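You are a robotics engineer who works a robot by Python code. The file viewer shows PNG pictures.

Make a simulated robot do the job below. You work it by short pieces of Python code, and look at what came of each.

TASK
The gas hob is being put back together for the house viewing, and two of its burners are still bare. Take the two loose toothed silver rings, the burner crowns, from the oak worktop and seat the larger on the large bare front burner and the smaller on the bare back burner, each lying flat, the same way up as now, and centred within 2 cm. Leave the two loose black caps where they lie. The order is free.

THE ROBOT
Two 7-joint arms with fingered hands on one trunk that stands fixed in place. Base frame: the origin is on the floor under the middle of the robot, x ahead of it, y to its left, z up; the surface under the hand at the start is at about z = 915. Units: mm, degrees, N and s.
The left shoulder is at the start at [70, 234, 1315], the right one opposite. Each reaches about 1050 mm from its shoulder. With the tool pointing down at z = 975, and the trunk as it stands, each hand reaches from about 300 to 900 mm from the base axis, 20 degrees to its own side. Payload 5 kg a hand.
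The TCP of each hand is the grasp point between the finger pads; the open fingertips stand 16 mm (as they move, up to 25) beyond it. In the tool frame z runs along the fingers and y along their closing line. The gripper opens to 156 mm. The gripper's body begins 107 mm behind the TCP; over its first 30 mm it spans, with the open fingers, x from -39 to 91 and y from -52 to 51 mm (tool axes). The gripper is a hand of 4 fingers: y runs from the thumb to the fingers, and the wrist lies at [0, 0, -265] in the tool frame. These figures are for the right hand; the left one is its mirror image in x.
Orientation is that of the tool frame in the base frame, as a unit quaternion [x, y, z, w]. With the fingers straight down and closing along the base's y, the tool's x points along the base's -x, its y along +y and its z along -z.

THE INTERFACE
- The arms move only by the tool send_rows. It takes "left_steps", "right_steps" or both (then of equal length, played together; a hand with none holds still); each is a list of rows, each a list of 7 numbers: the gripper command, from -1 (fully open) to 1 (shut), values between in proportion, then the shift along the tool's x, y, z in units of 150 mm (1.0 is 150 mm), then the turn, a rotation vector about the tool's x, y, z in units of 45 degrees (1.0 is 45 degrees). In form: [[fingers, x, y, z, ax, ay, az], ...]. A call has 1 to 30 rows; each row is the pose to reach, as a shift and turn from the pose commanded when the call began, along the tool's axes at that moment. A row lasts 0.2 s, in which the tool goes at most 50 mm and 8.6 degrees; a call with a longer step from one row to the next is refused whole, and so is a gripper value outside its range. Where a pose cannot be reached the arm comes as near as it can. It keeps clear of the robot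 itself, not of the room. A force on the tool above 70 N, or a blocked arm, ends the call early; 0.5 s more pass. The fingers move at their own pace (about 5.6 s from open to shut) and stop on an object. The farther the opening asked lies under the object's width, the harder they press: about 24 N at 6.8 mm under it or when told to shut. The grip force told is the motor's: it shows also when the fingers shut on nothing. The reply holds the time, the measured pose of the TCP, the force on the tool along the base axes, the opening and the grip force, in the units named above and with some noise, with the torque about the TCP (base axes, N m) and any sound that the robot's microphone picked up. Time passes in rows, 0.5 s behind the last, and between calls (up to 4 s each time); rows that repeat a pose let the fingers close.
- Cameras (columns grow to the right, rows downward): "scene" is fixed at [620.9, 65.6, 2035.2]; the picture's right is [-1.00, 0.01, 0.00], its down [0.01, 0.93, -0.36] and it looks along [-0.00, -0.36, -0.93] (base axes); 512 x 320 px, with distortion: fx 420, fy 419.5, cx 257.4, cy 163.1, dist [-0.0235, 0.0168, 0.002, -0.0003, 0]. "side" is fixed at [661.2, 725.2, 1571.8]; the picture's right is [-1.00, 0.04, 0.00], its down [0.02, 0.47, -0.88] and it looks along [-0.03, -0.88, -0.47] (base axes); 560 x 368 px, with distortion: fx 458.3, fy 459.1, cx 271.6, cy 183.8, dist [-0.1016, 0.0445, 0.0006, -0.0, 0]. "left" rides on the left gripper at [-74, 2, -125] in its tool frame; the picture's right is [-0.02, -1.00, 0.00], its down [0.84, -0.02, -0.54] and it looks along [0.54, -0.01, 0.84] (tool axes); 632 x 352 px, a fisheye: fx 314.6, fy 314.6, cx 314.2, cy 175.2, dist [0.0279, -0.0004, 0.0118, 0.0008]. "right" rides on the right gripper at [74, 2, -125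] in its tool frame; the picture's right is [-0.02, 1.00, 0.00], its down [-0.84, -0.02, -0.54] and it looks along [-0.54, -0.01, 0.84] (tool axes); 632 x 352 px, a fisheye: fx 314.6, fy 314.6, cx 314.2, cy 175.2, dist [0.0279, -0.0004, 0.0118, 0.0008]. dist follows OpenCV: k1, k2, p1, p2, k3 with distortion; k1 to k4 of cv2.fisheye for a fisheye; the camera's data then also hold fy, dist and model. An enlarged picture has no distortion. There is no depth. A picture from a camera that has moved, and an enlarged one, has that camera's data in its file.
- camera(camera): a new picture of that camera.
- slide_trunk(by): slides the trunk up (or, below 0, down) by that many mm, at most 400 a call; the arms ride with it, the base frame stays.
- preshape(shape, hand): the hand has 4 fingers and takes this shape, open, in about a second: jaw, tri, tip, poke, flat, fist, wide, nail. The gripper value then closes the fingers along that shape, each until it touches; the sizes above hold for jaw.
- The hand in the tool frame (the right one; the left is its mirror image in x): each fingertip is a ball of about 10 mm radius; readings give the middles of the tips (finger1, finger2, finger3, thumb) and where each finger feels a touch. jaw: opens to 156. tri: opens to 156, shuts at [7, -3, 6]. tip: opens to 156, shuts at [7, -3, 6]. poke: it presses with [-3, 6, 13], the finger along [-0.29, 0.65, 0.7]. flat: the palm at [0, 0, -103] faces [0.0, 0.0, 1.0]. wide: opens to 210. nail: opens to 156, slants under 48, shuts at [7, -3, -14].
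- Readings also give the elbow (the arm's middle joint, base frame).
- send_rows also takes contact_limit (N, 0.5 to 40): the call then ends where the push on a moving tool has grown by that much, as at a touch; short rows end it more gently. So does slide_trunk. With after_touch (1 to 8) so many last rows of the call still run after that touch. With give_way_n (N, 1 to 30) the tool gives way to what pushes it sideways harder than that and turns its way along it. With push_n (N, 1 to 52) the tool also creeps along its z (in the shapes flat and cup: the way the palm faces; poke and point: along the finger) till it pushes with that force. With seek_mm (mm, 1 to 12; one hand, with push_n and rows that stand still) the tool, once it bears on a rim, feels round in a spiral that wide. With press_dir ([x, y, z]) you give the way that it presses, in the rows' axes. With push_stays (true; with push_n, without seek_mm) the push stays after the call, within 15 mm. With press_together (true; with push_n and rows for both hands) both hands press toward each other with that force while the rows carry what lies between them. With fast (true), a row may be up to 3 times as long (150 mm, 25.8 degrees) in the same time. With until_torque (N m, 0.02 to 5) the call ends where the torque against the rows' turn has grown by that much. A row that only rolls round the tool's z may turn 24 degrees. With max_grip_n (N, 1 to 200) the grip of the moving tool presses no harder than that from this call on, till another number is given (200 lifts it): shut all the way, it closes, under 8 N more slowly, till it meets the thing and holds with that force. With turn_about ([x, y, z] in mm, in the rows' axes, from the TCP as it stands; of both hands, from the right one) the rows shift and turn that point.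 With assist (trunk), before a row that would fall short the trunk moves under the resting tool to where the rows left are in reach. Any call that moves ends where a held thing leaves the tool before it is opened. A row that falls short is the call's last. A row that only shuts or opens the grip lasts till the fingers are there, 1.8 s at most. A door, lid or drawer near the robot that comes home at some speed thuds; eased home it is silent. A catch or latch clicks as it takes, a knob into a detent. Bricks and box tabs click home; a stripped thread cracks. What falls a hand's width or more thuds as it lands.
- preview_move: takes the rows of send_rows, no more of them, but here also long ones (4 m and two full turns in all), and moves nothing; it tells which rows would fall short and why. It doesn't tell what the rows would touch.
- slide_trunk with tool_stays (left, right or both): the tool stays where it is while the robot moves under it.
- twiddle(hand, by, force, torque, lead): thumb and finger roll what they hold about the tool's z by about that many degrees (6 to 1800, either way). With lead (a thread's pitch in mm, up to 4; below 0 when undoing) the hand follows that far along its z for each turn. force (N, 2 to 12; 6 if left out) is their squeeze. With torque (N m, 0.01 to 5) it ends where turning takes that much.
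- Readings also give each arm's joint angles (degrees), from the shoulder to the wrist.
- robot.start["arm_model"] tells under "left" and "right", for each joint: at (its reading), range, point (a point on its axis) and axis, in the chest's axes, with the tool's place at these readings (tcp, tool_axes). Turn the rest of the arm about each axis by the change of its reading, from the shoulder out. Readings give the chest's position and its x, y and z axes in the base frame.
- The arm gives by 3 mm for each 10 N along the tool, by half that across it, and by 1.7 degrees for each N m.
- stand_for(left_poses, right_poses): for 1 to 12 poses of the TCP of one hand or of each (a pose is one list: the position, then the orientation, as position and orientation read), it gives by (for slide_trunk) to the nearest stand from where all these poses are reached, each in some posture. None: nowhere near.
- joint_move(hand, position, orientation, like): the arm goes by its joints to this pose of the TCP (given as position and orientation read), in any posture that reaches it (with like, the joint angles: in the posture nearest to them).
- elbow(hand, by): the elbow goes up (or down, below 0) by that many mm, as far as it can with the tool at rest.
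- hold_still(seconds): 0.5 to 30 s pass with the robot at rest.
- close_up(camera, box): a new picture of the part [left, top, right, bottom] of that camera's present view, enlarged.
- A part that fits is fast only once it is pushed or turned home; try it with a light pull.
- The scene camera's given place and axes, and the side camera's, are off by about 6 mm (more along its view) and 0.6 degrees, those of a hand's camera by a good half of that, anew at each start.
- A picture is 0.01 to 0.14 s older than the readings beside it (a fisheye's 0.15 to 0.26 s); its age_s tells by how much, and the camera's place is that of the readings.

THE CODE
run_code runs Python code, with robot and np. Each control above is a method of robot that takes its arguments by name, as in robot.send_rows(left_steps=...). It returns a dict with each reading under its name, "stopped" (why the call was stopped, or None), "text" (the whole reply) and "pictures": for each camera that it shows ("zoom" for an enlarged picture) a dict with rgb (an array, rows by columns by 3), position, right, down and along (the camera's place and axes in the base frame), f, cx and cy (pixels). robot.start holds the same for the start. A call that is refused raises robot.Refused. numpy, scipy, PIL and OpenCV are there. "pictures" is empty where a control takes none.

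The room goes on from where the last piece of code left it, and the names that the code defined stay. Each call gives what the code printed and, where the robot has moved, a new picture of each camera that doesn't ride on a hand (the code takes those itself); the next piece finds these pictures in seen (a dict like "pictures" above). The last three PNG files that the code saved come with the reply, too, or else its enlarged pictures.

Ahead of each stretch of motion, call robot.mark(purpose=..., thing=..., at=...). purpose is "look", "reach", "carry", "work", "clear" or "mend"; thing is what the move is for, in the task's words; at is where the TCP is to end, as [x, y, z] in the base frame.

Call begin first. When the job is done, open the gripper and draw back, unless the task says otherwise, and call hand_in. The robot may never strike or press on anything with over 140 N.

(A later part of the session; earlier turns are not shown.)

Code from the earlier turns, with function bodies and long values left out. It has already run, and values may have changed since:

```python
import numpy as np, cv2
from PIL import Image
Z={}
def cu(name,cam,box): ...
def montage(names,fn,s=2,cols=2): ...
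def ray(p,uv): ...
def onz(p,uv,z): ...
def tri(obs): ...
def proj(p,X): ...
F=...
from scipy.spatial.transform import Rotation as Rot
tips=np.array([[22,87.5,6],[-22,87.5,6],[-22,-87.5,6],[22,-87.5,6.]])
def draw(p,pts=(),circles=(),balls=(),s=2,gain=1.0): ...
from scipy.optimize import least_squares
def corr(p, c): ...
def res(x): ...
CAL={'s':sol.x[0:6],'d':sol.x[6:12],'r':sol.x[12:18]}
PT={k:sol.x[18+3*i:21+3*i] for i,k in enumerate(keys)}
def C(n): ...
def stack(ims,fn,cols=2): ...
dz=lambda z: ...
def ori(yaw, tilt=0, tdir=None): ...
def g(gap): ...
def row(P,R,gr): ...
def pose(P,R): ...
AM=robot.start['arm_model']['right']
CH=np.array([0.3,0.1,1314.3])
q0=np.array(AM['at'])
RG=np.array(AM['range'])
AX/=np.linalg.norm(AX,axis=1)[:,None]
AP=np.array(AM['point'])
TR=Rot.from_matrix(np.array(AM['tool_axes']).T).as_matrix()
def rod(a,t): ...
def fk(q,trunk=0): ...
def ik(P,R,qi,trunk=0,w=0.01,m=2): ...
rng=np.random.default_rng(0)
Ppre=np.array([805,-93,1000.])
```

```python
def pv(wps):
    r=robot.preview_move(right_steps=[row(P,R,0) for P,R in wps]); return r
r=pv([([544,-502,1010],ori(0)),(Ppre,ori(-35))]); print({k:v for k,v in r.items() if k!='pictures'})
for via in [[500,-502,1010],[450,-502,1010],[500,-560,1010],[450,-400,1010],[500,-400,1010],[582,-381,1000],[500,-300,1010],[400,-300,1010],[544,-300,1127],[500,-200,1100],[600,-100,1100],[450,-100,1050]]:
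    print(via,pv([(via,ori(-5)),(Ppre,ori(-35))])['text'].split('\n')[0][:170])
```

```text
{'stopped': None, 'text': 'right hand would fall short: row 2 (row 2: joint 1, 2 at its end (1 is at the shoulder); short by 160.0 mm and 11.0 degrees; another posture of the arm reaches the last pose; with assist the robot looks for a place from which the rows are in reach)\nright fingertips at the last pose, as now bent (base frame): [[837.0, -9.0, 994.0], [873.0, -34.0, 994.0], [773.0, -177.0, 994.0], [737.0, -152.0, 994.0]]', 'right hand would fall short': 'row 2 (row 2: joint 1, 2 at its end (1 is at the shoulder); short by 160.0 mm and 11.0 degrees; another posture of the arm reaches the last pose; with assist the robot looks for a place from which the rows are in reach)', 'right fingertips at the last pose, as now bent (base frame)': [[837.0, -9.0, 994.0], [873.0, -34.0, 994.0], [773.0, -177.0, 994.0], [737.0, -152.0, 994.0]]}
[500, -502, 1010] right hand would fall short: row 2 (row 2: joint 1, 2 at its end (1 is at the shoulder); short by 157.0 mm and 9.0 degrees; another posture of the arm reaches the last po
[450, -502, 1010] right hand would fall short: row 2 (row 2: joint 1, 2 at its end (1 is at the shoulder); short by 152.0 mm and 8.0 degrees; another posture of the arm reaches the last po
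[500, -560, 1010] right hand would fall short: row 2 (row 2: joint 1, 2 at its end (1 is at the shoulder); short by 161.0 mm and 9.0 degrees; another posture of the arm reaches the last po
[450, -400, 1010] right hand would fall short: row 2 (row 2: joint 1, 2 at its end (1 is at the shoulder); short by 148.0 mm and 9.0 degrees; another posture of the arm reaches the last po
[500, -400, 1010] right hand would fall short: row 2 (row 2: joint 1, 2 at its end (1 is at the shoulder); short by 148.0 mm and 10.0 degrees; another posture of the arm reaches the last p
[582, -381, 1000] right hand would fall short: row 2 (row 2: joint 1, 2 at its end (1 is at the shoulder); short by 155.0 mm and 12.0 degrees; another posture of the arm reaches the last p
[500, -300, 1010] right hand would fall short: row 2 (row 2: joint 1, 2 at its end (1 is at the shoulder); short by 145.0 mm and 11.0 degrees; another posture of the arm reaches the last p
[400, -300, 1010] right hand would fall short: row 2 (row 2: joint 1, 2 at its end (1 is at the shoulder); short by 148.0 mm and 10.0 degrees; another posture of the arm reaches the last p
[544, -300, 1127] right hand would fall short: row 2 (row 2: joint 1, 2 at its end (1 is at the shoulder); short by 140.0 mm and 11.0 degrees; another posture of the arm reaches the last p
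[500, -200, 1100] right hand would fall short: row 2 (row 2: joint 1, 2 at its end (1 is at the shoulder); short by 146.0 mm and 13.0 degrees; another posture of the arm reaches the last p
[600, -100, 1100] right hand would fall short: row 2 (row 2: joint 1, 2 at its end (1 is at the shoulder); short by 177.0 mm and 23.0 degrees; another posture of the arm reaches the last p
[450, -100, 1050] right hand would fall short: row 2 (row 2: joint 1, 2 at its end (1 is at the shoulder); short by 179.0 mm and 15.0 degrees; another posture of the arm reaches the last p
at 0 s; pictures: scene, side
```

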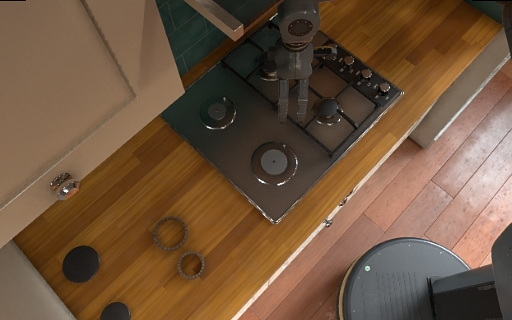

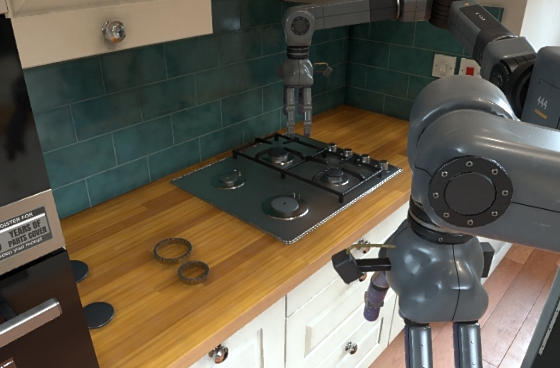

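```python
def jpath(q1,trunk=0):
    L=[fk(q0+(q1-q0)*s,trunk) for s in np.linspace(0,1,21)]
    Ps=np.array([l[0] for l in L]); a,b=Ps[0],Ps[-1]; u=(b-a)/np.linalg.norm(b-a)
    t=np.clip((Ps-a)@u,0,np.linalg.norm(b-a)); dev=np.linalg.norm(Ps-a-np.outer(t,u),axis=1).max()
    tilt=max(np.degrees(np.arccos(min(1,-l[1][2,2]))) for l in L)
    return dict(dev=round(dev),sink=round(min(a[2],b[2])-Ps[:,2].min()),tilt=round(tilt),wz=round(max(l[2][5][2] for l in L)),miny=round(Ps[:,1].min()))
for W in [[560,-420,1110],[570,-360,1110],[590,-300,1100],[600,-240,1100],[650,-200,1100]]:
    for j1,j3 in [(30,-35),(50,-55),(70,-75),(90,-95)]:
        q1,e,a=ik(np.array(W),ori(-10),np.array([j1,65,j3,88,-95,88,110.]),0,w=0.02)
        print(W,q1.round(),round(e,1),fk(q1)[2][3].round(),jpath(q1))
```

```text
[560, -420, 1110] [  46.   72.  -30.   96. -101.  108.  115.] 0.0 [ 181. -562. 1248.] {'dev': 43, 'sink': 16, 'tilt': 3, 'wz': 1392, 'miny': -524}
[560, -420, 1110] [ 60.  76. -48.  96. -96. 103. 116.] 0.0 [ 174. -569. 1280.] {'dev': 48, 'sink': 18, 'tilt': 4, 'wz': 1392, 'miny': -529}
[560, -420, 1110] [ 78.  79. -69.  96. -92. 100. 116.] 0.0 [ 170. -572. 1305.] {'dev': 55, 'sink': 23, 'tilt': 6, 'wz': 1392, 'miny': -536}
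[560, -420, 1110] [ 96.  79. -90.  96. -88.  97. 116.] 0.0 [ 167. -573. 1326.] {'dev': 62, 'sink': 30, 'tilt': 8, 'wz': 1392, 'miny': -541}
[570, -360, 1110] [  51.   65.  -34.   98. -104.  111.  122.] 0.0 [ 216. -544. 1230.] {'dev': 52, 'sink': 29, 'tilt': 5, 'wz': 1392, 'miny': -518}
[570, -360, 1110] [ 63.  70. -50.  97. -98. 105. 123.] 0.0 [ 209. -554. 1266.] {'dev': 52, 'sink': 29, 'tilt': 6, 'wz': 1392, 'miny': -522}
[570, -360, 1110] [ 79.  73. -69.  97. -92. 100. 124.] 0.0 [ 204. -560. 1300.] {'dev': 55, 'sink': 32, 'tilt': 8, 'wz': 1392, 'miny': -526}
[570, -360, 1110] [ 96.  74. -90.  97. -87.  96. 124.] 0.0 [ 200. -561. 1329.] {'dev': 60, 'sink': 38, 'tilt': 11, 'wz': 1392, 'miny': -530}
[590, -300, 1100] [  55.   57.  -38.   96. -108.  112.  128.] 0.0 [ 257. -515. 1214.] {'dev': 67, 'sink': 41, 'tilt': 8, 'wz': 1392, 'miny': -518}
[590, -300, 1100] [  65.   61.  -52.   96. -100.  106.  129.] 0.0 [ 252. -530. 1252.] {'dev': 65, 'sink': 40, 'tilt': 9, 'wz': 1392, 'miny': -521}
[590, -300, 1100] [ 79.  65. -70.  96. -94. 100. 130.] 0.0 [ 247. -538. 1292.] {'dev': 66, 'sink': 41, 'tilt': 11, 'wz': 1392, 'miny': -523}
[590, -300, 1100] [ 95.  66. -90.  96. -87.  94. 130.] 0.0 [ 243. -541. 1331.] {'dev': 69, 'sink': 45, 'tilt': 14, 'wz': 1392, 'miny': -525}
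[600, -240, 1100] [  59.   50.  -43.   95. -109.  113.  133.] 0.0 [ 292. -487. 1209.] {'dev': 79, 'sink': 55, 'tilt': 10, 'wz': 1392, 'miny': -518}
[600, -240, 1100] [  68.   54.  -55.   95. -102.  107.  135.] 0.0 [ 289. -502. 1245.] {'dev': 76, 'sink': 53, 'tilt': 11, 'wz': 1392, 'miny': -519}
[600, -240, 1100] [ 80.  57. -72.  95. -94. 101. 136.] 0.0 [ 284. -513. 1289.] {'dev': 74, 'sink': 52, 'tilt': 13, 'wz': 1392, 'miny': -520}
[600, -240, 1100] [ 95.  59. -90.  95. -87.  94. 136.] 0.0 [ 280. -517. 1334.] {'dev': 75, 'sink': 53, 'tilt': 16, 'wz': 1392, 'miny': -521}
[650, -200, 1100] [  64.   40.  -46.   85. -114.  113.  132.] 0.0 [ 336. -441. 1212.] {'dev': 95, 'sink': 75, 'tilt': 12, 'wz': 1392, 'miny': -529}
[650, -200, 1100] [  72.   44.  -58.   84. -105.  107.  134.] 0.0 [ 334. -458. 1248.] {'dev': 93, 'sink': 73, 'tilt': 14, 'wz': 1392, 'miny': -529}
[650, -200, 1100] [ 83.  47. -73.  84. -96. 101. 135.] 0.0 [ 331. -470. 1290.] {'dev': 91, 'sink': 71, 'tilt': 17, 'wz': 1392, 'miny': -528}
[650, -200, 1100] [ 95.  48. -90.  84. -87.  94. 136.] 0.0 [ 328. -474. 1336.] {'dev': 91, 'sink': 72, 'tilt': 20, 'wz': 1392, 'miny': -527}
at 0 s; pictures: none, as the robot has not moved
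```

```python
def show(r):
    print('stopped:',r['stopped'])
    for l in r['text'].split('\n'):
        if not l.startswith('left_') and not l.startswith('chest axes'): print('  ',l)
robot.mark(purpose="reach",thing="the smaller burner crown",at=[805,-93,1000])
W=np.array([570,-360,1110.]); Rw=ori(-10)
r=robot.joint_move(hand='right',position=list(W),orientation=list(Rw.as_quat()),like=[79,73,-69,97,-92,100,124]); show(r)
if r['stopped'] is None and np.linalg.norm(np.array(r['right_position'])-W)<5:
    r=robot.slide_trunk(by=-100); show(r)
last=r
```

```text
stopped: None
   time: 5.1
   right_position: [569.6, -360.2, 1111.0]
   right_orientation: [0.089, 0.996, 0.001, 0.0]
   right_contact_force: [0.0, 0.3, 0.7]
   right_moment: [0.01, 0.0, -0.01]
   right_finger_gap: 155.8
   right_grip_force: 0.0
   right_shape: jaw
   right_fingertips: [[22.8, 86.7, 5.1], [-21.7, 87.0, 6.0], [-22.4, -87.0, 6.7], [22.4, -87.3, 6.3]]
   right_joint angles: [75.8, 72.4, -65.9, 97.3, -92.8, 100.9, 124.0]
   right_elbow: [205.9, -561.0, 1298.0]
   trunk travel left (down, up): [-700.0, 240.0]
   chest position: [-0.3, 0.3, 1316.7]
stopped: None
   time: 6.9
   right_position: [570.4, -359.6, 1010.0]
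   right_orientation: [0.089, 0.996, 0.002, 0.0]
   right_contact_force: [-1.7, -0.1, -1.0]
   right_moment: [-0.03, -0.03, -0.01]
   right_finger_gap: 155.8
   right_grip_force: 0.2
   right_shape: jaw
   right_fingertips: [[22.8, 86.7, 5.1], [-21.7, 87.0, 6.0], [-22.4, -87.0, 6.7], [22.4, -87.3, 6.3]]
   right_joint angles: [77.9, 72.6, -68.2, 97.2, -92.2, 100.5, 123.9]
   right_elbow: [206.5, -559.7, 1199.9]
   trunk travel left (down, up): [-600.0, 340.0]
   chest position: [-0.5, -1.2, 1212.5]
at 7 s; pictures: scene, side
```

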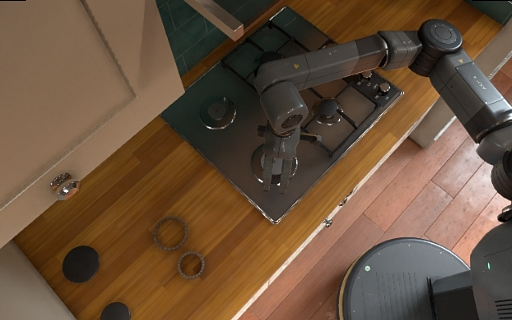

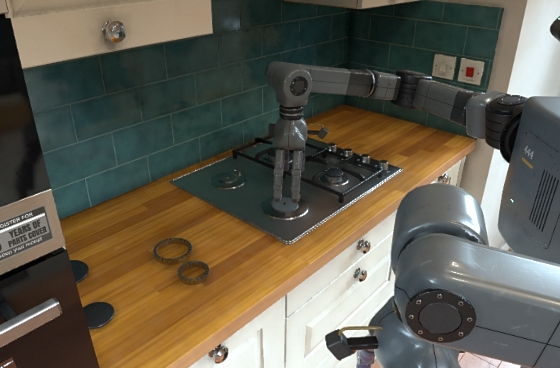

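```python
Pc=np.array([570,-360,1010.]); Rc=ori(-10)
def snap(name):
    r=robot.camera(camera='right'); Z[name]=r['pictures']['right']; return Z[name]
def zoomat(name,cam,X,rad,base=None):
    p=base if base is not None else robot.start['pictures'][cam]
    p=corr(p,CAL[name[0]])
    t=np.linspace(0,2*np.pi,24); uv=proj(p,np.array(X)+rad*np.stack([np.cos(t),np.sin(t),0*t],1))
    h,w=p['rgb'].shape[:2]
    box=[int(max(0,uv[:,0].min())),int(max(0,uv[:,1].min())),int(min(w,uv[:,0].max()+1)),int(min(h,uv[:,1].max()+1))]
    r=robot.close_up(camera=cam,box=box); Z[name]=r['pictures']['zoom']; return Z[name]
p=snap('r1'); print({k:v for k,v in p.items() if k!='rgb'})
zoomat('r1_bigb','right',PT['bigjet'],62,p); zoomat('r1_smallb','right',PT['smalljet'],60,p)
stack([draw(C('r1_bigb'),pts=[PT[k] for k in ['bigjet','bigign','bigth']],circles=[(PT['bigjet']-dz(3),37.8)],gain=1.3),draw(C('r1_smallb'),pts=[PT[k] for k in ['smalljet','smallign','smallth']],circles=[(PT['smalljet']-dz(3),27)],gain=1.6)],'a1.png')
Image.fromarray(draw(C('r1'),circles=[(PT['bigring'],46),(PT['smallring'],35.2)])).save('a2.png')
print(pv([(Ppre,ori(-35)),([805,-93,936],ori(-35)),([805,-93,990],ori(-35)),([750,-548,990],ori(46)),([750,-548,945],ori(46)),([750,-548,990],ori(46))])['text'])
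for t in [3,4,5,6,7]:
    print(t,pv([([750,-548,990],ori(46)),([865,-178,985],ori(4,t)),([865,-178,936],ori(4,t))])['text'].split('\n')[0])
```

```text
{'position': array([ 497.3, -347. , 1133.9]), 'right': array([0.201 , 0.9796, 0.0034]), 'down': array([ 0.8212, -0.1704,  0.5446]), 'along': array([ 0.5341, -0.1067, -0.8387]), 'f': 314.6, 'cx': 314.2, 'cy': 175.2, 'fy': 314.6, 'dist': array([ 0.0279, -0.0004,  0.0118,  0.0008]), 'model': 'fisheye', 'age_s': 0.197}
every row is in reach
right fingertips at the last pose, as now bent (base frame): [[672.0, -503.0, 984.0], [703.0, -472.0, 984.0], [828.0, -593.0, 984.0], [797.0, -624.0, 984.0]]
3 right hand would fall short: row 2, 3 (row 2: joint 4 at its end (1 is at the shoulder); short by 12.0 mm and 1.0 degrees; another posture of the arm reaches the last pose; with assist the robot looks for a place from which the rows are in reach)
4 every row is in reach
5 every row is in reach
6 every row is in reach
7 every row is in reach
at 7 s; pictures: scene, side, a2.png
```

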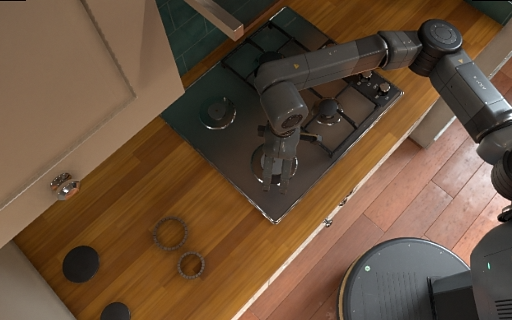

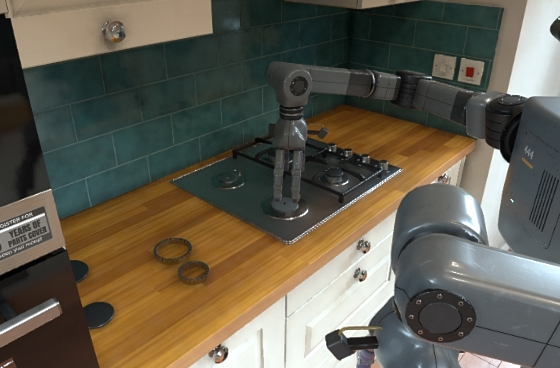

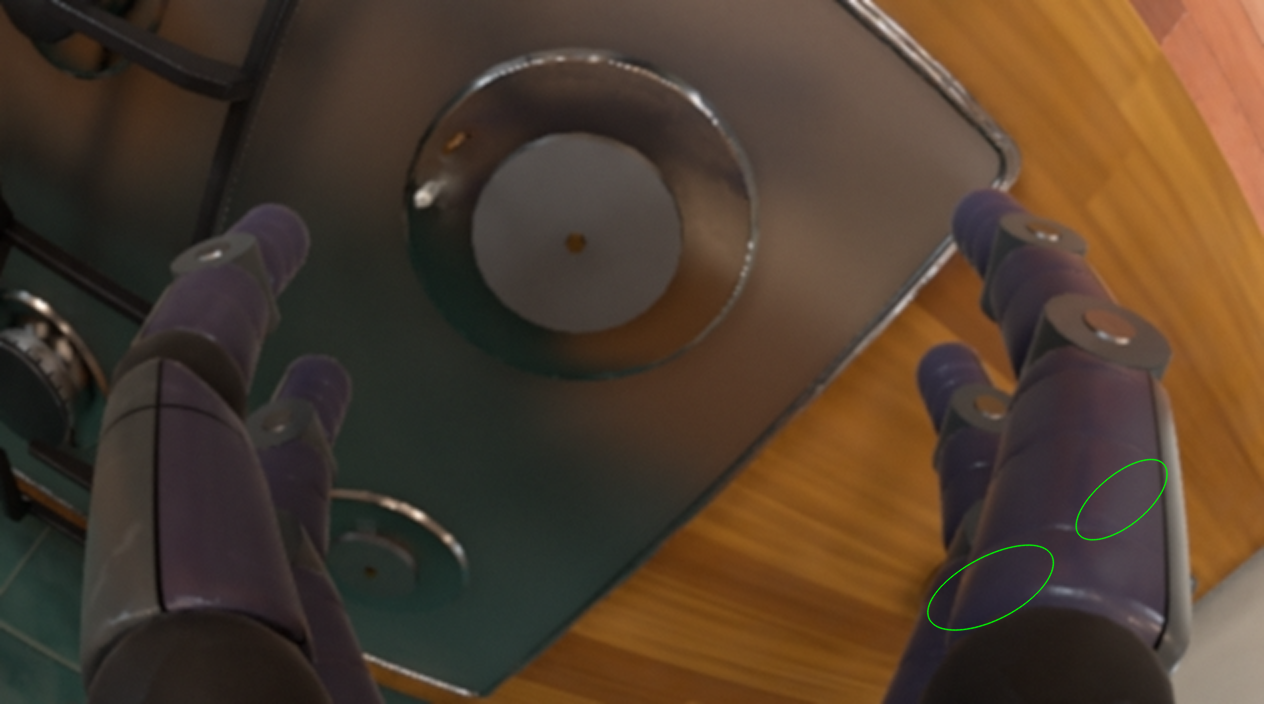

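View /workdir/runs/start0/a1.png

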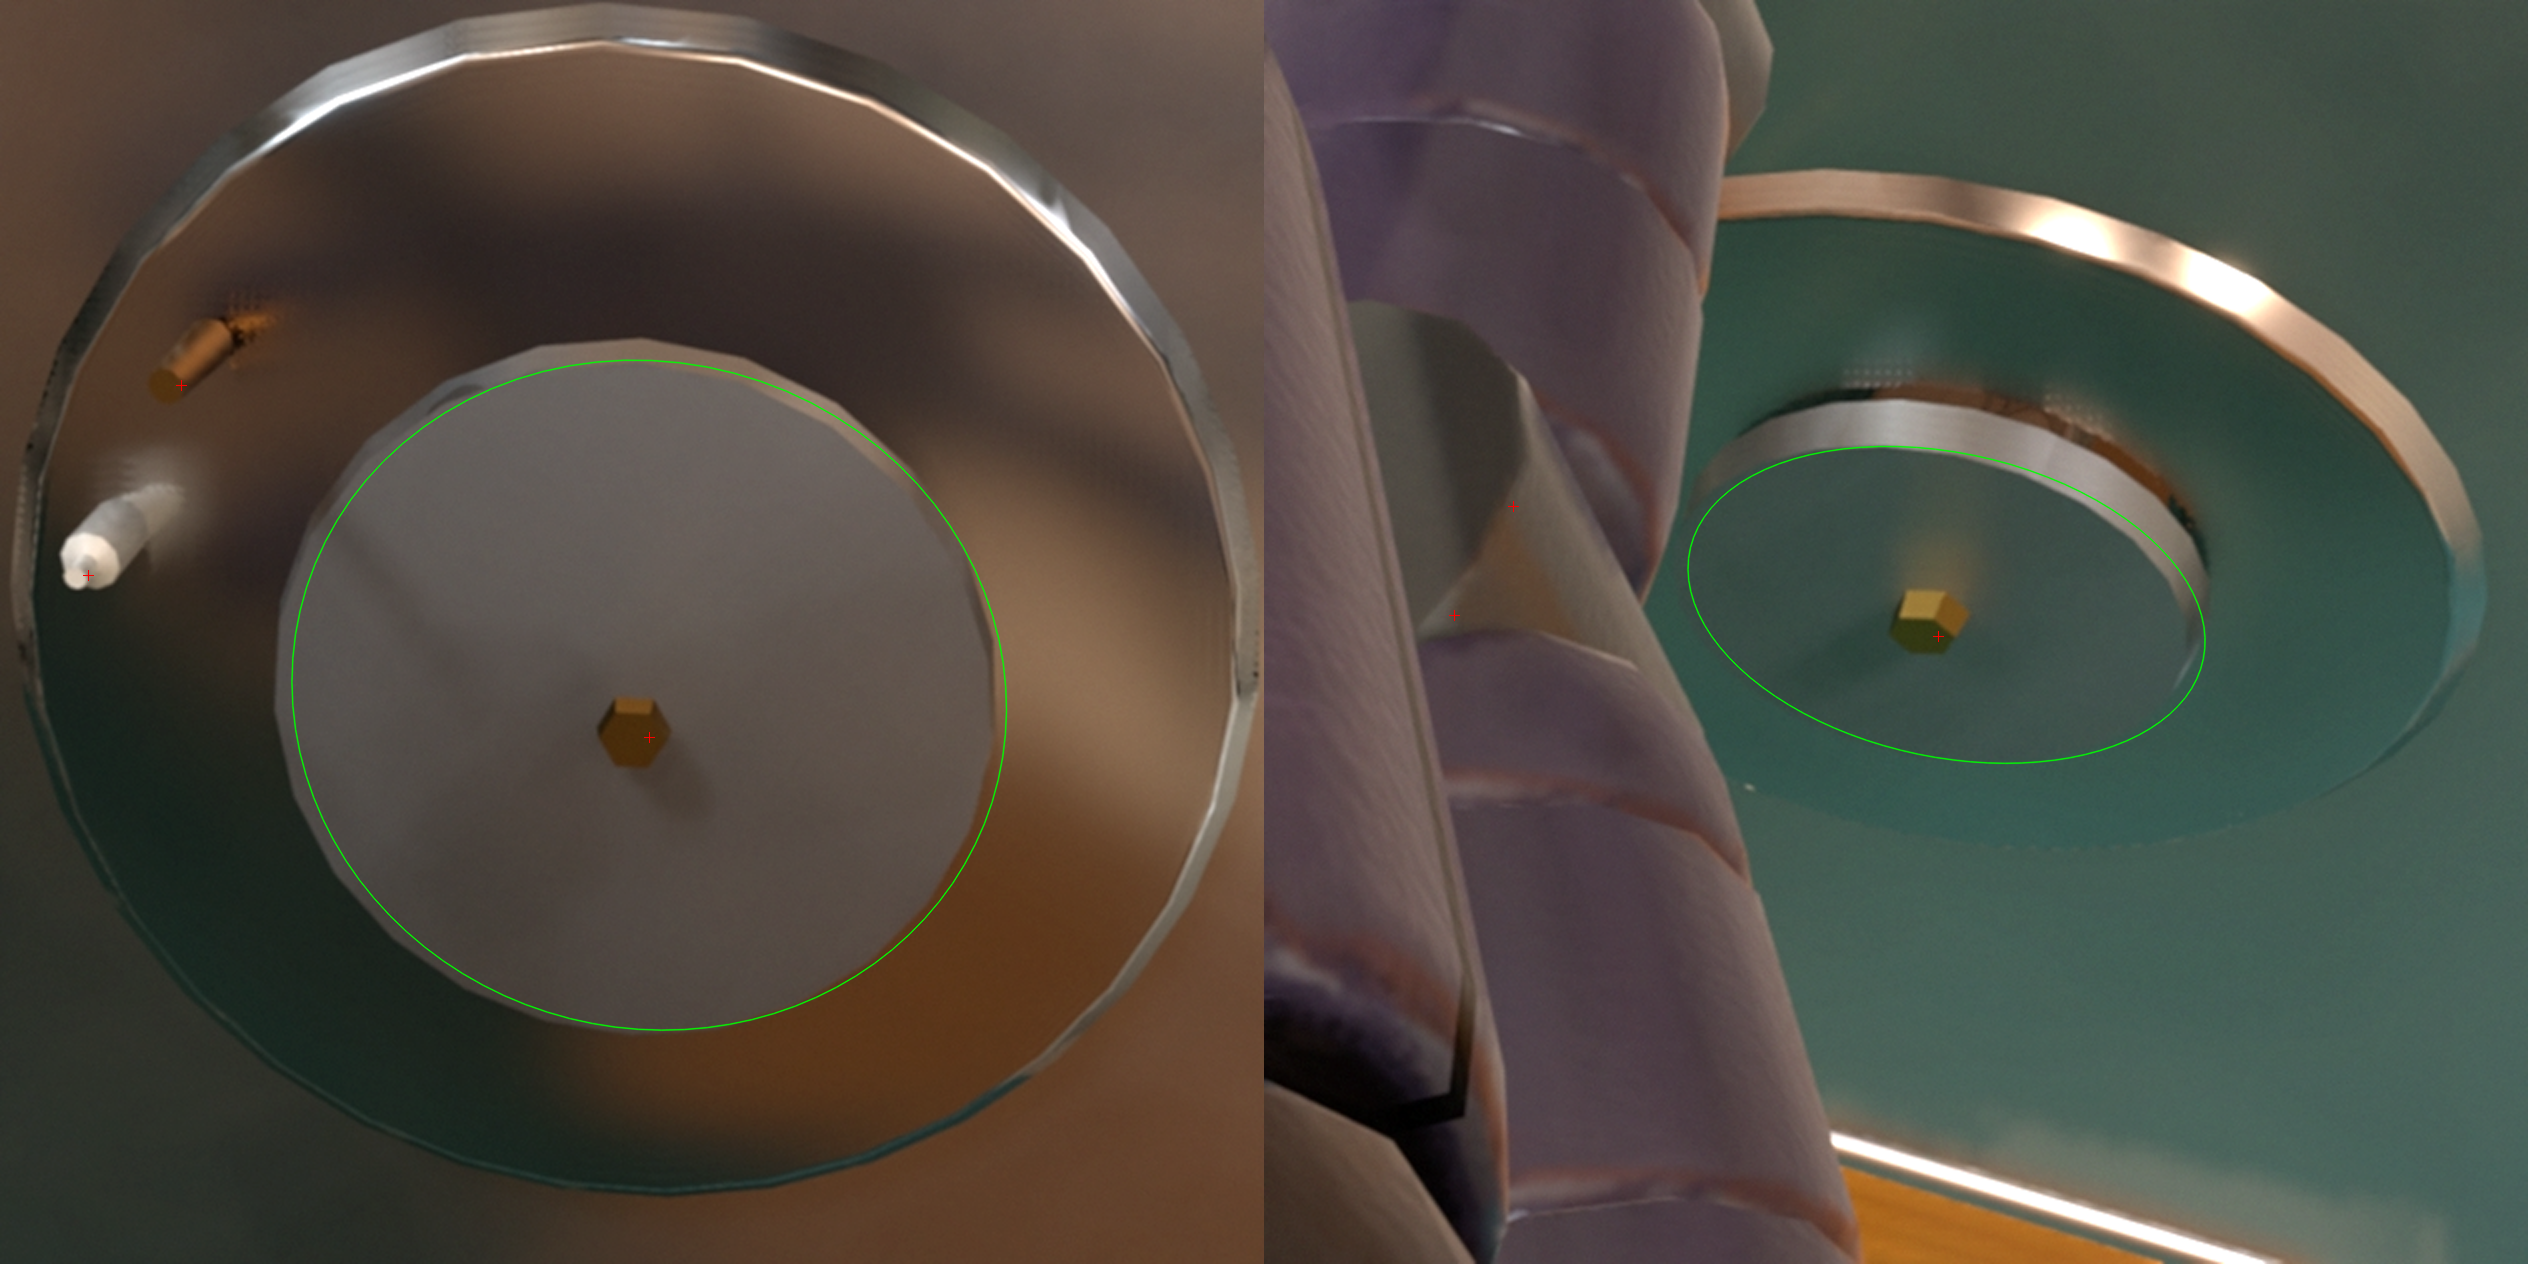

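```python
F['bigjet'].append(('r1_bigb',(315.8,369.8))); F['bigign'].append(('r1_bigb',(37.5,288))); F['bigth'].append(('r1_bigb',(82.5,192.5)))
F['smalljet'].append(('r1_smallb',((1922-1264)/2-.25,317.5)))
from scipy.spatial.transform import Slerp
def ease(n):
    t=np.arange(1,n+1)/n; return 0.5-0.5*np.cos(np.pi*t)
def bez(ctrl,s):
    # points at arc-length shares s of a Bezier curve
    t=np.linspace(0,1,400)[:,None,None]; c=np.repeat(np.array(ctrl,float)[None],400,0)
    while c.shape[1]>1: c=c[:,:-1]*(1-t)+c[:,1:]*t
    c=c[:,0]; L=np.r_[0,np.cumsum(np.linalg.norm(np.diff(c,axis=0),axis=1))]+np.arange(400)*1e-9
    return np.stack([np.interp(s*L[-1],L,c[:,i]) for i in range(3)],1)
def plan(ctrl,R,n,r0=0,r1=1):
    s=ease(n); Ps=bez([Pc]+list(ctrl),s); sl=Slerp([0,1],Rot.concatenate([Rc,R]))
    return [(Ps[i],sl(float(np.clip((s[i]-r0)/(r1-r0),0,1)))) for i in range(n)]
def run(path,gr,**kw):
    global Pc,Rc,last
    grs=gr if isinstance(gr,list) else [gr]*len(path)
    r=robot.send_rows(right_steps=[[float(v) for v in row(P,R,x)] for (P,R),x in zip(path,grs)],**kw)
    last=r; show(r)
    if r['stopped'] is None and 'push_n' not in kw: Pc,Rc=np.array(path[-1][0],float),path[-1][1]
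    else: Pc=np.array(r['right_position'],float); print('commanded pose taken from the reading')
    return r
robot.mark(purpose="reach",thing="the smaller burner crown",at=[805,-94,980])
r=run(plan([[790,-110,1010],[805,-94,980]],ori(-35),14),g(80))
p=snap('r2'); print({k:v for k,v in p.items() if k!='rgb'})
zoomat('r2_smallr','right',PT['smallring'],48,p)
Image.fromarray(draw(C('r2'),circles=[(PT['bigring'],46),(PT['smallring'],35.2)])).save('a2.png')
s_=PT['smallring']
Image.fromarray(draw(C('r2_smallr'),circles=[(s_,35.2),(s_,28.7),(s_-dz(14.5),28.7)],gain=1.3)).save('a1.png')
```

```text
stopped: None
   time: 10.1
   right_position: [805.7, -91.9, 980.1]
   right_orientation: [0.3, 0.954, -0.002, -0.004]
   right_contact_force: [0.0, -0.3, 0.5]
   right_moment: [-0.04, -0.03, 0.01]
   right_finger_gap: 79.9
   right_grip_force: 0.1
   right_shape: jaw
   right_fingertips: [[21.6, 48.9, 5.8], [-21.7, 49.3, 6.4], [-21.8, -48.6, 5.7], [21.8, -50.5, 6.2]]
   right_joint angles: [87.3, 10.5, -72.7, 31.2, -105.7, 96.6, 144.3]
   right_elbow: [418.8, -267.7, 1207.1]
   right joints allow a turn about the tool's z of: [20.0, -310.0]
   trunk travel left (down, up): [-600.0, 340.0]
   chest position: [-0.1, -1.0, 1212.5]
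{'position': array([ 746.1,  -50.9, 1105.3]), 'right': array([ 0.5911,  0.8065, -0.0037]), 'down': array([ 0.6795, -0.4954,  0.5412]), 'along': array([ 0.4347, -0.3225, -0.8409]), 'f': 314.6, 'cx': 314.2, 'cy': 175.2, 'fy': 314.6, 'dist': array([ 0.0279, -0.0004,  0.0118,  0.0008]), 'model': 'fisheye', 'age_s': 0.192}
at 10 s; pictures: scene, side, a2.png, a1.png
```

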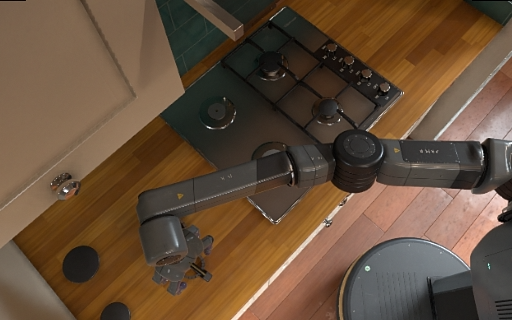

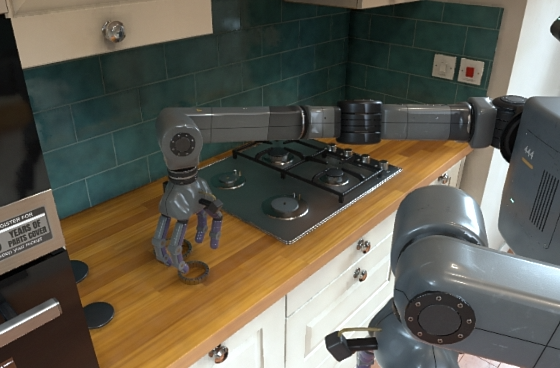

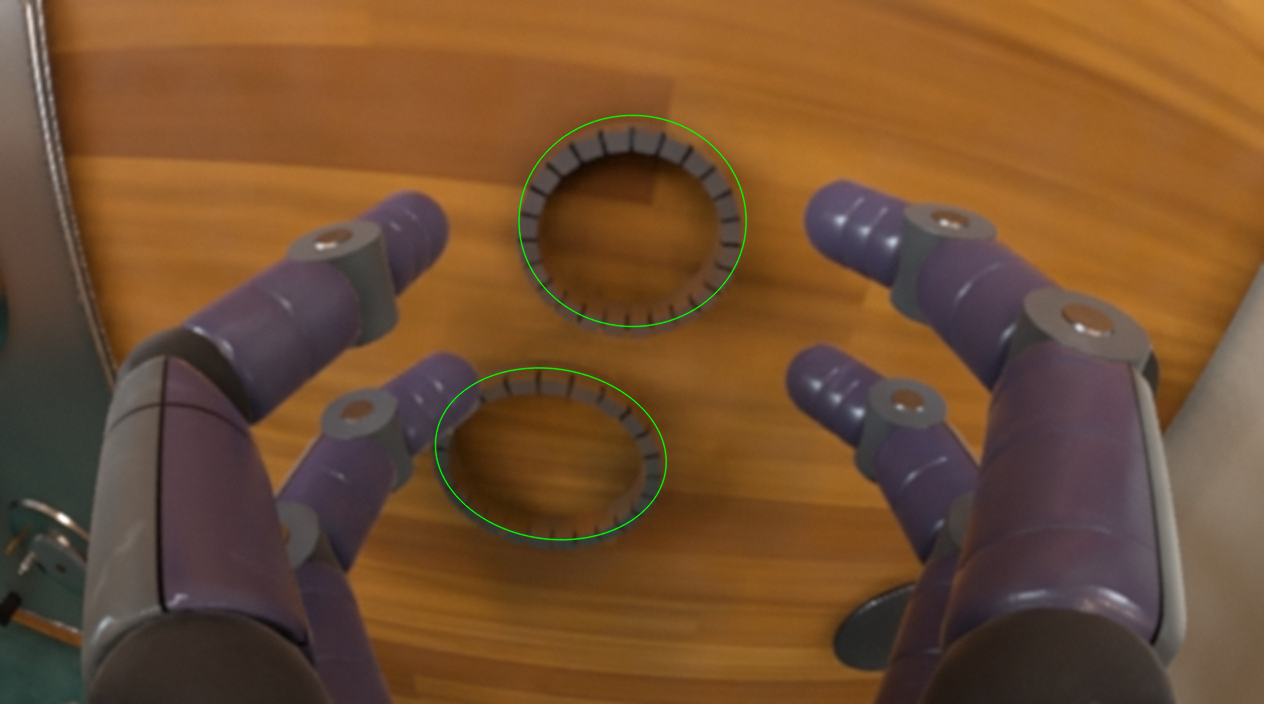

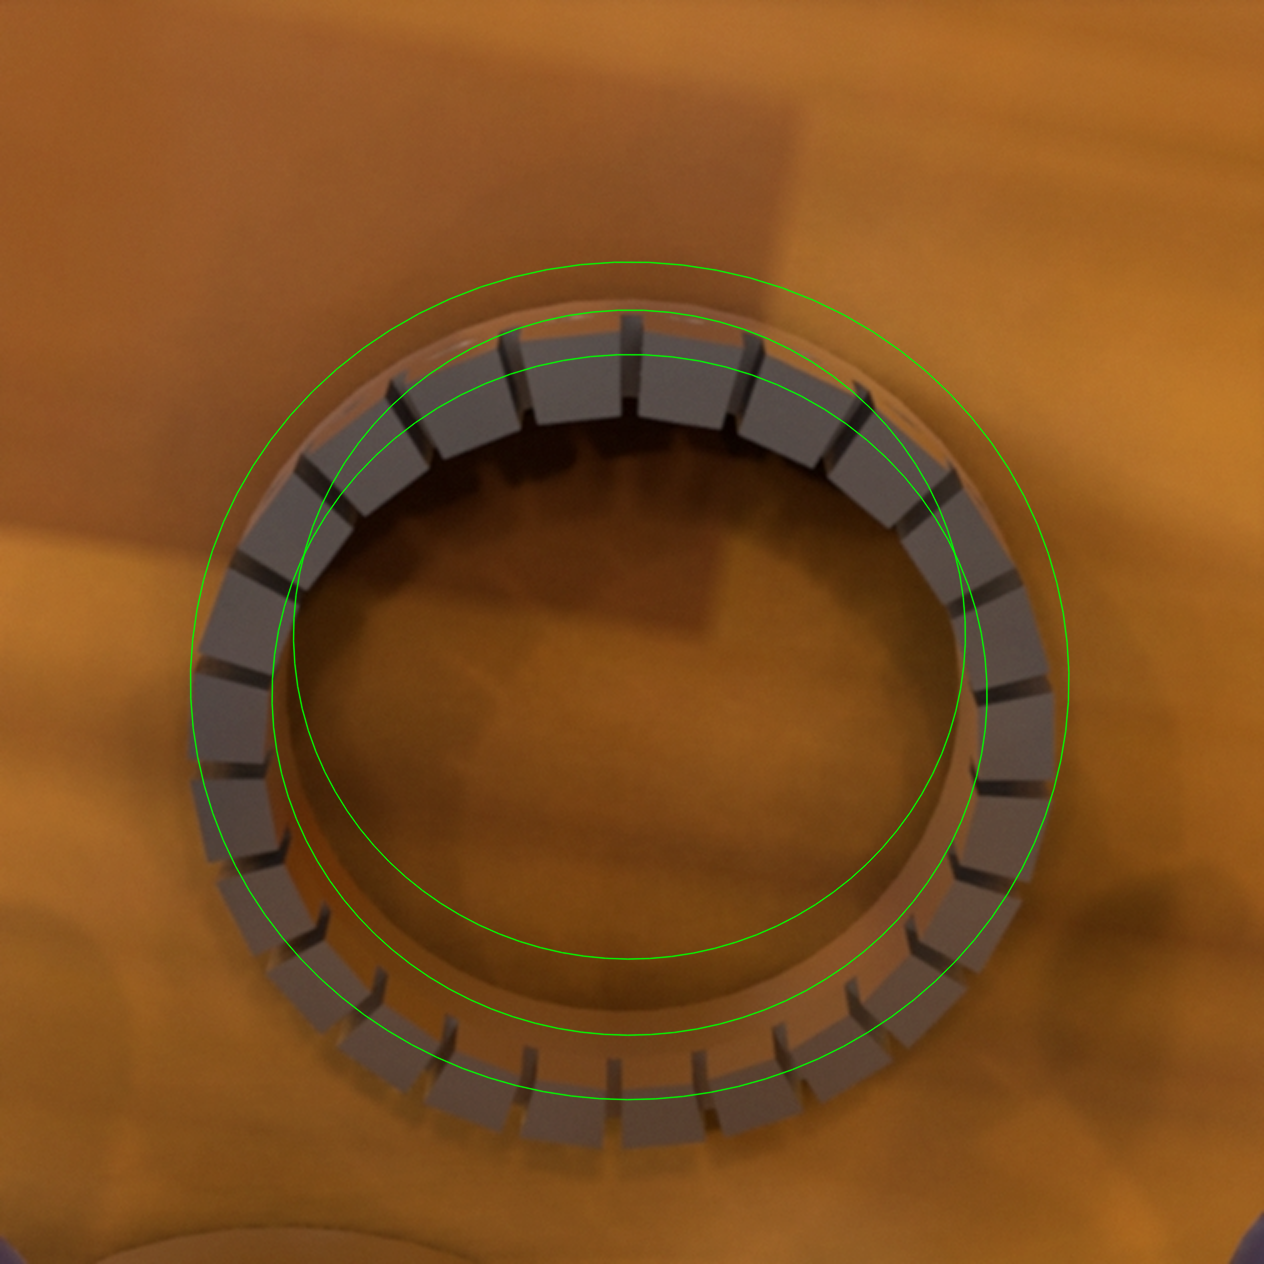

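```python
from scipy.ndimage import map_coordinates, gaussian_filter
zoomat('r2_bigr','right',PT['bigring']+[3,-3,0],58,Z['r2'])
def feat(p):
    a=gaussian_filter(p['rgb'].astype(float),(0.8,0.8,0)); return -(a[...,0]-a[...,2])/(a.sum(2)+30)
def edges(p,c,r,sign,span=2.5,img=None,n=180,Rm=np.eye(3),keep=0.5):
    im=feat(p) if img is None else img
    rs=np.arange(-span,span+.01,0.05); out=[]
    for t in np.linspace(0,2*np.pi,n,endpoint=False):
        X=np.array(c)+np.outer(r+rs,Rm@[np.cos(t),np.sin(t),0]); uv=proj(p,X)
        if uv.min()<1 or uv[:,0].max()>im.shape[1]-2 or uv[:,1].max()>im.shape[0]-2: continue
        v=map_coordinates(im,[uv[:,1],uv[:,0]],order=1); d=sign*np.gradient(gaussian_filter(v,3))
        k=np.argmax(d)
        if 4<k<len(rs)-5: out.append((d[k],*uv[k]))
    out=np.array(out); return out[out[:,0]>keep*np.median(out[:,0]),1:]
def radres(p,uv,c,r):
    x=(uv[:,0]-p['cx'])/p['f']; y=(uv[:,1]-p['cy'])/p['f']
    d=np.outer(x,p['right'])+np.outer(y,p['down'])+p['along']; X=p['position']+d*((c[2]-p['position'][2])/d[:,2])[:,None]
    return np.linalg.norm(X[:,:2]-c[:2],axis=1)-r
def fitring(p,c,ro,ri,span=3):
    c=np.array(c,float)
    for it in range(4):
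        eo=edges(p,c,ro,-1,span); ei=edges(p,c,ri,1,span)
        s=least_squares(lambda x:np.r_[radres(p,eo,np.r_[x[:2],c[2]],x[2]),radres(p,ei,np.r_[x[:2],c[2]],x[3])],[c[0],c[1],ro,ri],loss='cauchy',f_scale=0.3)
        c[:2]=s.x[:2]; ro,ri=s.x[2:]; span=1.5
    return c,ro,ri,eo,ei,np.median(abs(s.fun))
ED={}; ims=[]
for n in ['s_bigr','d_bigr','r2_bigr','s_smallr','d_smallr','r2_smallr']:
    big='big' in n; c=PT['bigring' if big else 'smallring']+([4,-3.5,0] if n[0]=='r' else [0,-1,0])
    c,ro,ri,eo,ei,m=fitring(C(n),c,*((46,39.5) if big else (35.2,28.7))); ED[n]=(c,ro,ri,eo,ei)
    print(n,c.round(2),round(ro,2),round(ri,2),len(eo),len(ei),round(m,2))
    im=draw(C(n),circles=[(c,ro),(c,ri)],s=1,gain=1.4); ims.append(im)
stack(ims,'b1.png',3)
```

```text
s_bigr [ 865.28 -178.89  923.3 ] 46.07 39.78 169 162 0.1
d_bigr [ 865.1  -179.51  923.3 ] 45.7 40.04 164 164 0.1
r2_bigr [ 869.07 -182.69  923.3 ] 46.45 40.28 145 167 0.1
s_smallr [805.37 -94.06 923.4 ] 35.17 28.67 173 164 0.1
d_smallr [805.17 -94.47 923.4 ] 34.82 28.96 160 158 0.1
r2_smallr [808.64 -96.87 923.4 ] 35.26 28.99 165 144 0.05
at 10 s; pictures: b1.png
```

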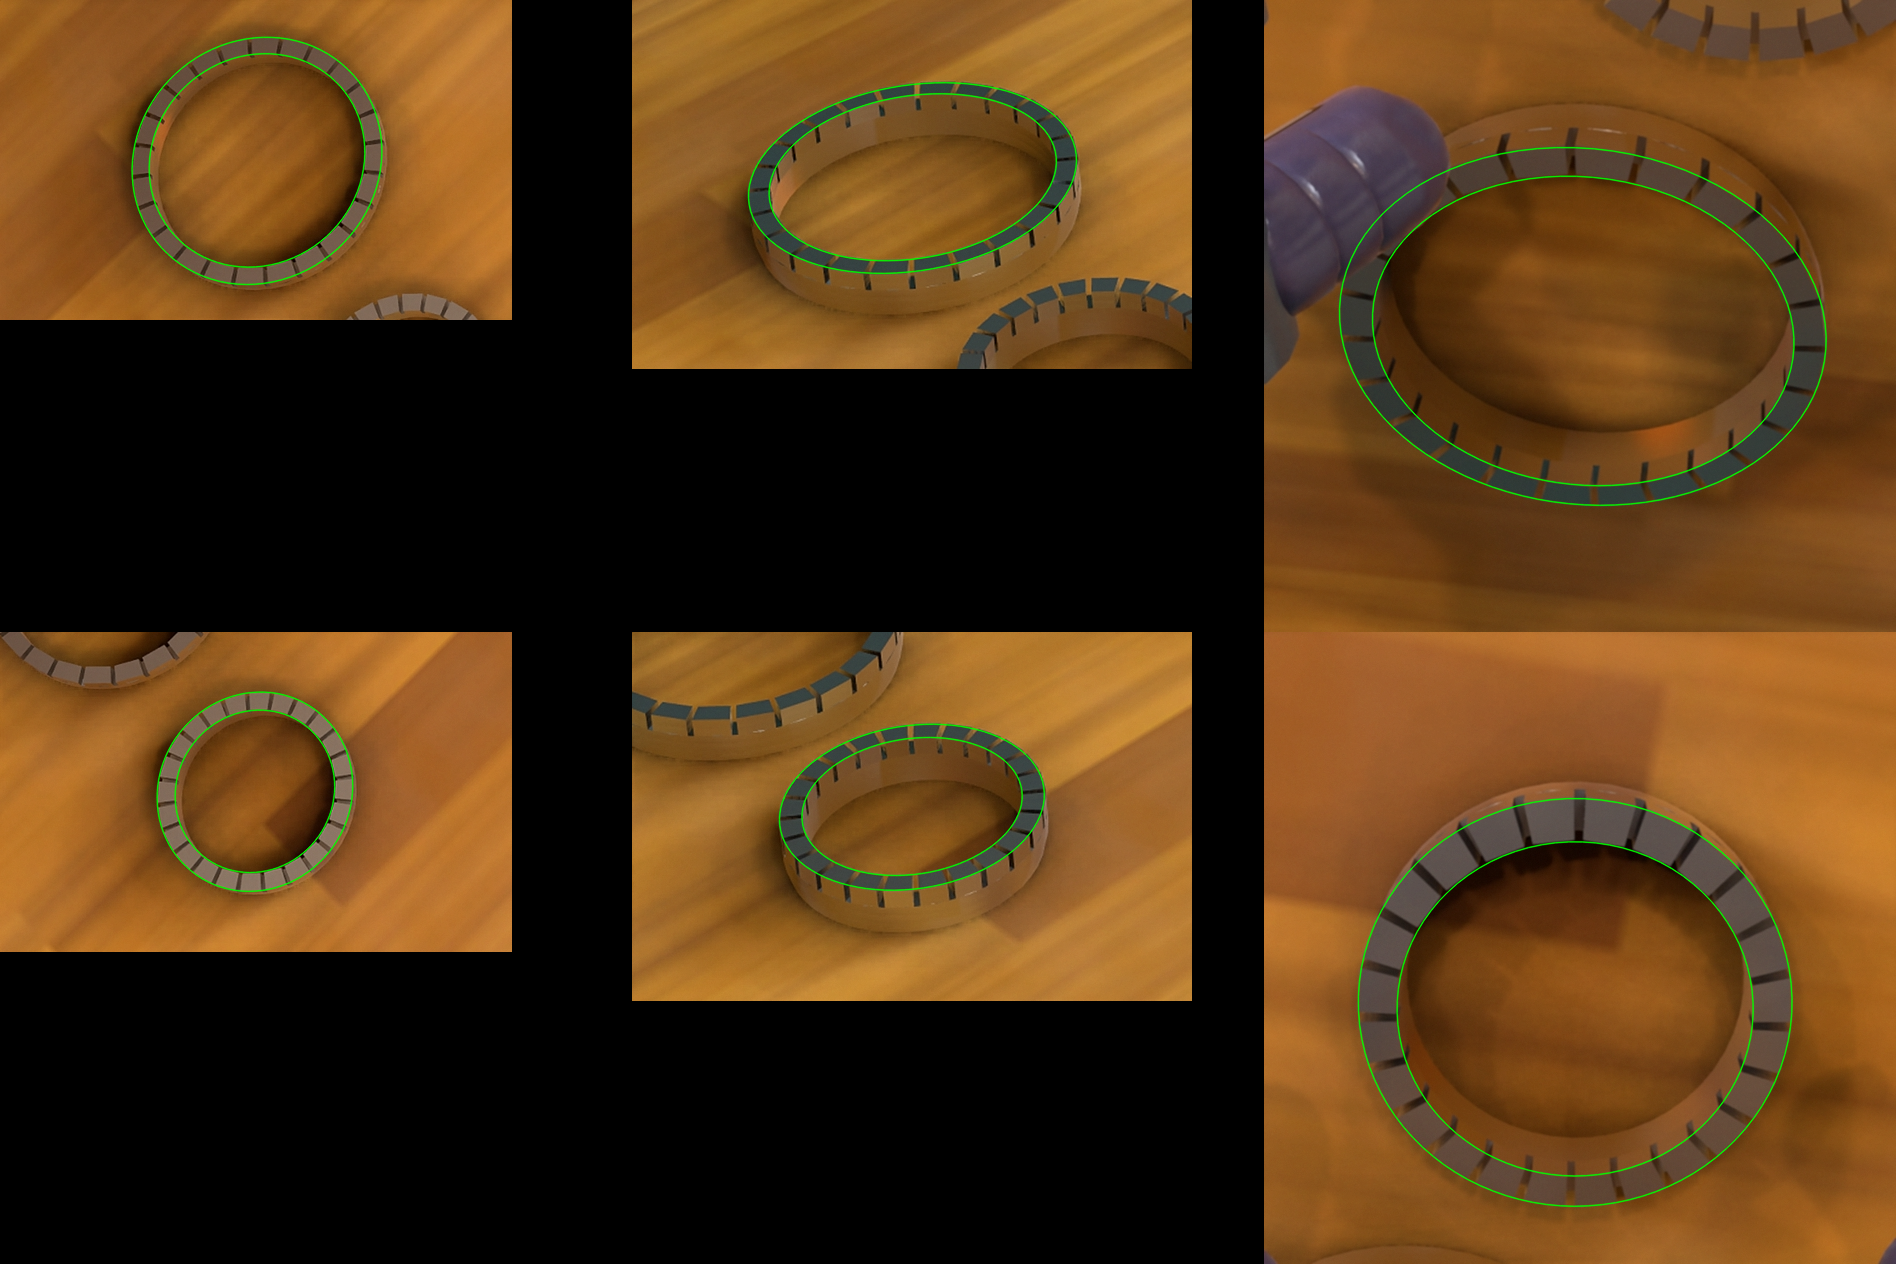

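```python
PT['smallring']=np.array([808.0,-96.5,924.8]); PT['bigring']=np.array([867.9,-181.5,924.8])
robot.mark(purpose="reach",thing="the smaller burner crown",at=[808,-96.8,927.5])
T=np.array([807.8,-96.8,927.5])
path=[(P,Rc) for P in bez([Pc,T+dz(30),T],np.arange(1,12)/11)]
r=run(path,g(80),contact_limit=4)
p=snap('r3'); zoomat('r3_smallr','right',PT['smallring'],66,p)
c,ro,ri,eo,ei,m=fitring(C('r3_smallr'),PT['smallring'],35,28.8); print(c,ro,ri,m); ED['r3_smallr']=(c,ro,ri,eo,ei)
def tipsW(r): return np.array(r['right_position'])+Rot.from_quat(r['right_orientation']).apply(np.array(r['right_fingertips']))
print(tipsW(r).round(1))
Image.fromarray(draw(C('r3_smallr'),circles=[(c,ro),(c,ri)],balls=[(t,10) for t in tipsW(r)],gain=1.3)).save('a1.png')
```

```text
stopped: stopped in row 10 (right hand): the force on the tool changed by as much as was asked; the commanded pose now lies on the row's line, as far along as the tool got
   time: 12.6
   right_position: [808.1, -96.7, 943.3]
   right_orientation: [0.299, 0.954, 0.0, -0.002]
   right_contact_force: [0.6, 0.5, 0.1]
   right_moment: [-0.03, -0.03, -0.03]
   right_finger_gap: 80.0
   right_grip_force: 0.1
   right_shape: jaw
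   right_fingertips: [[22.3, 49.9, 5.6], [-21.7, 49.3, 6.4], [-21.8, -48.6, 5.7], [21.8, -50.5, 6.2]]
   right_joint angles: [84.7, 10.6, -73.4, 30.8, -106.0, 93.5, 143.7]
   right_elbow: [422.8, -270.6, 1190.7]
   right joints allow a turn about the tool's z of: [30.0, -310.0]
   trunk travel left (down, up): [-600.0, 340.0]
   chest position: [-0.2, -0.9, 1212.5]
   stopped in row 10 (right hand): the force on the tool changed by as much as was asked; the commanded pose now lies on the row's line, as far along as the tool got
commanded pose taken from the reading
[808.06697235 -96.32585721 924.8       ] 34.261215117708176 29.734538759109782 0.633163739968083
[[ 818.2  -43.   937.7]
 [ 854.   -68.6  936.8]
 [ 798.2 -149.   937.6]
 [ 761.4 -125.7  937.2]]
at 13 s; pictures: scene, side, a1.png
```

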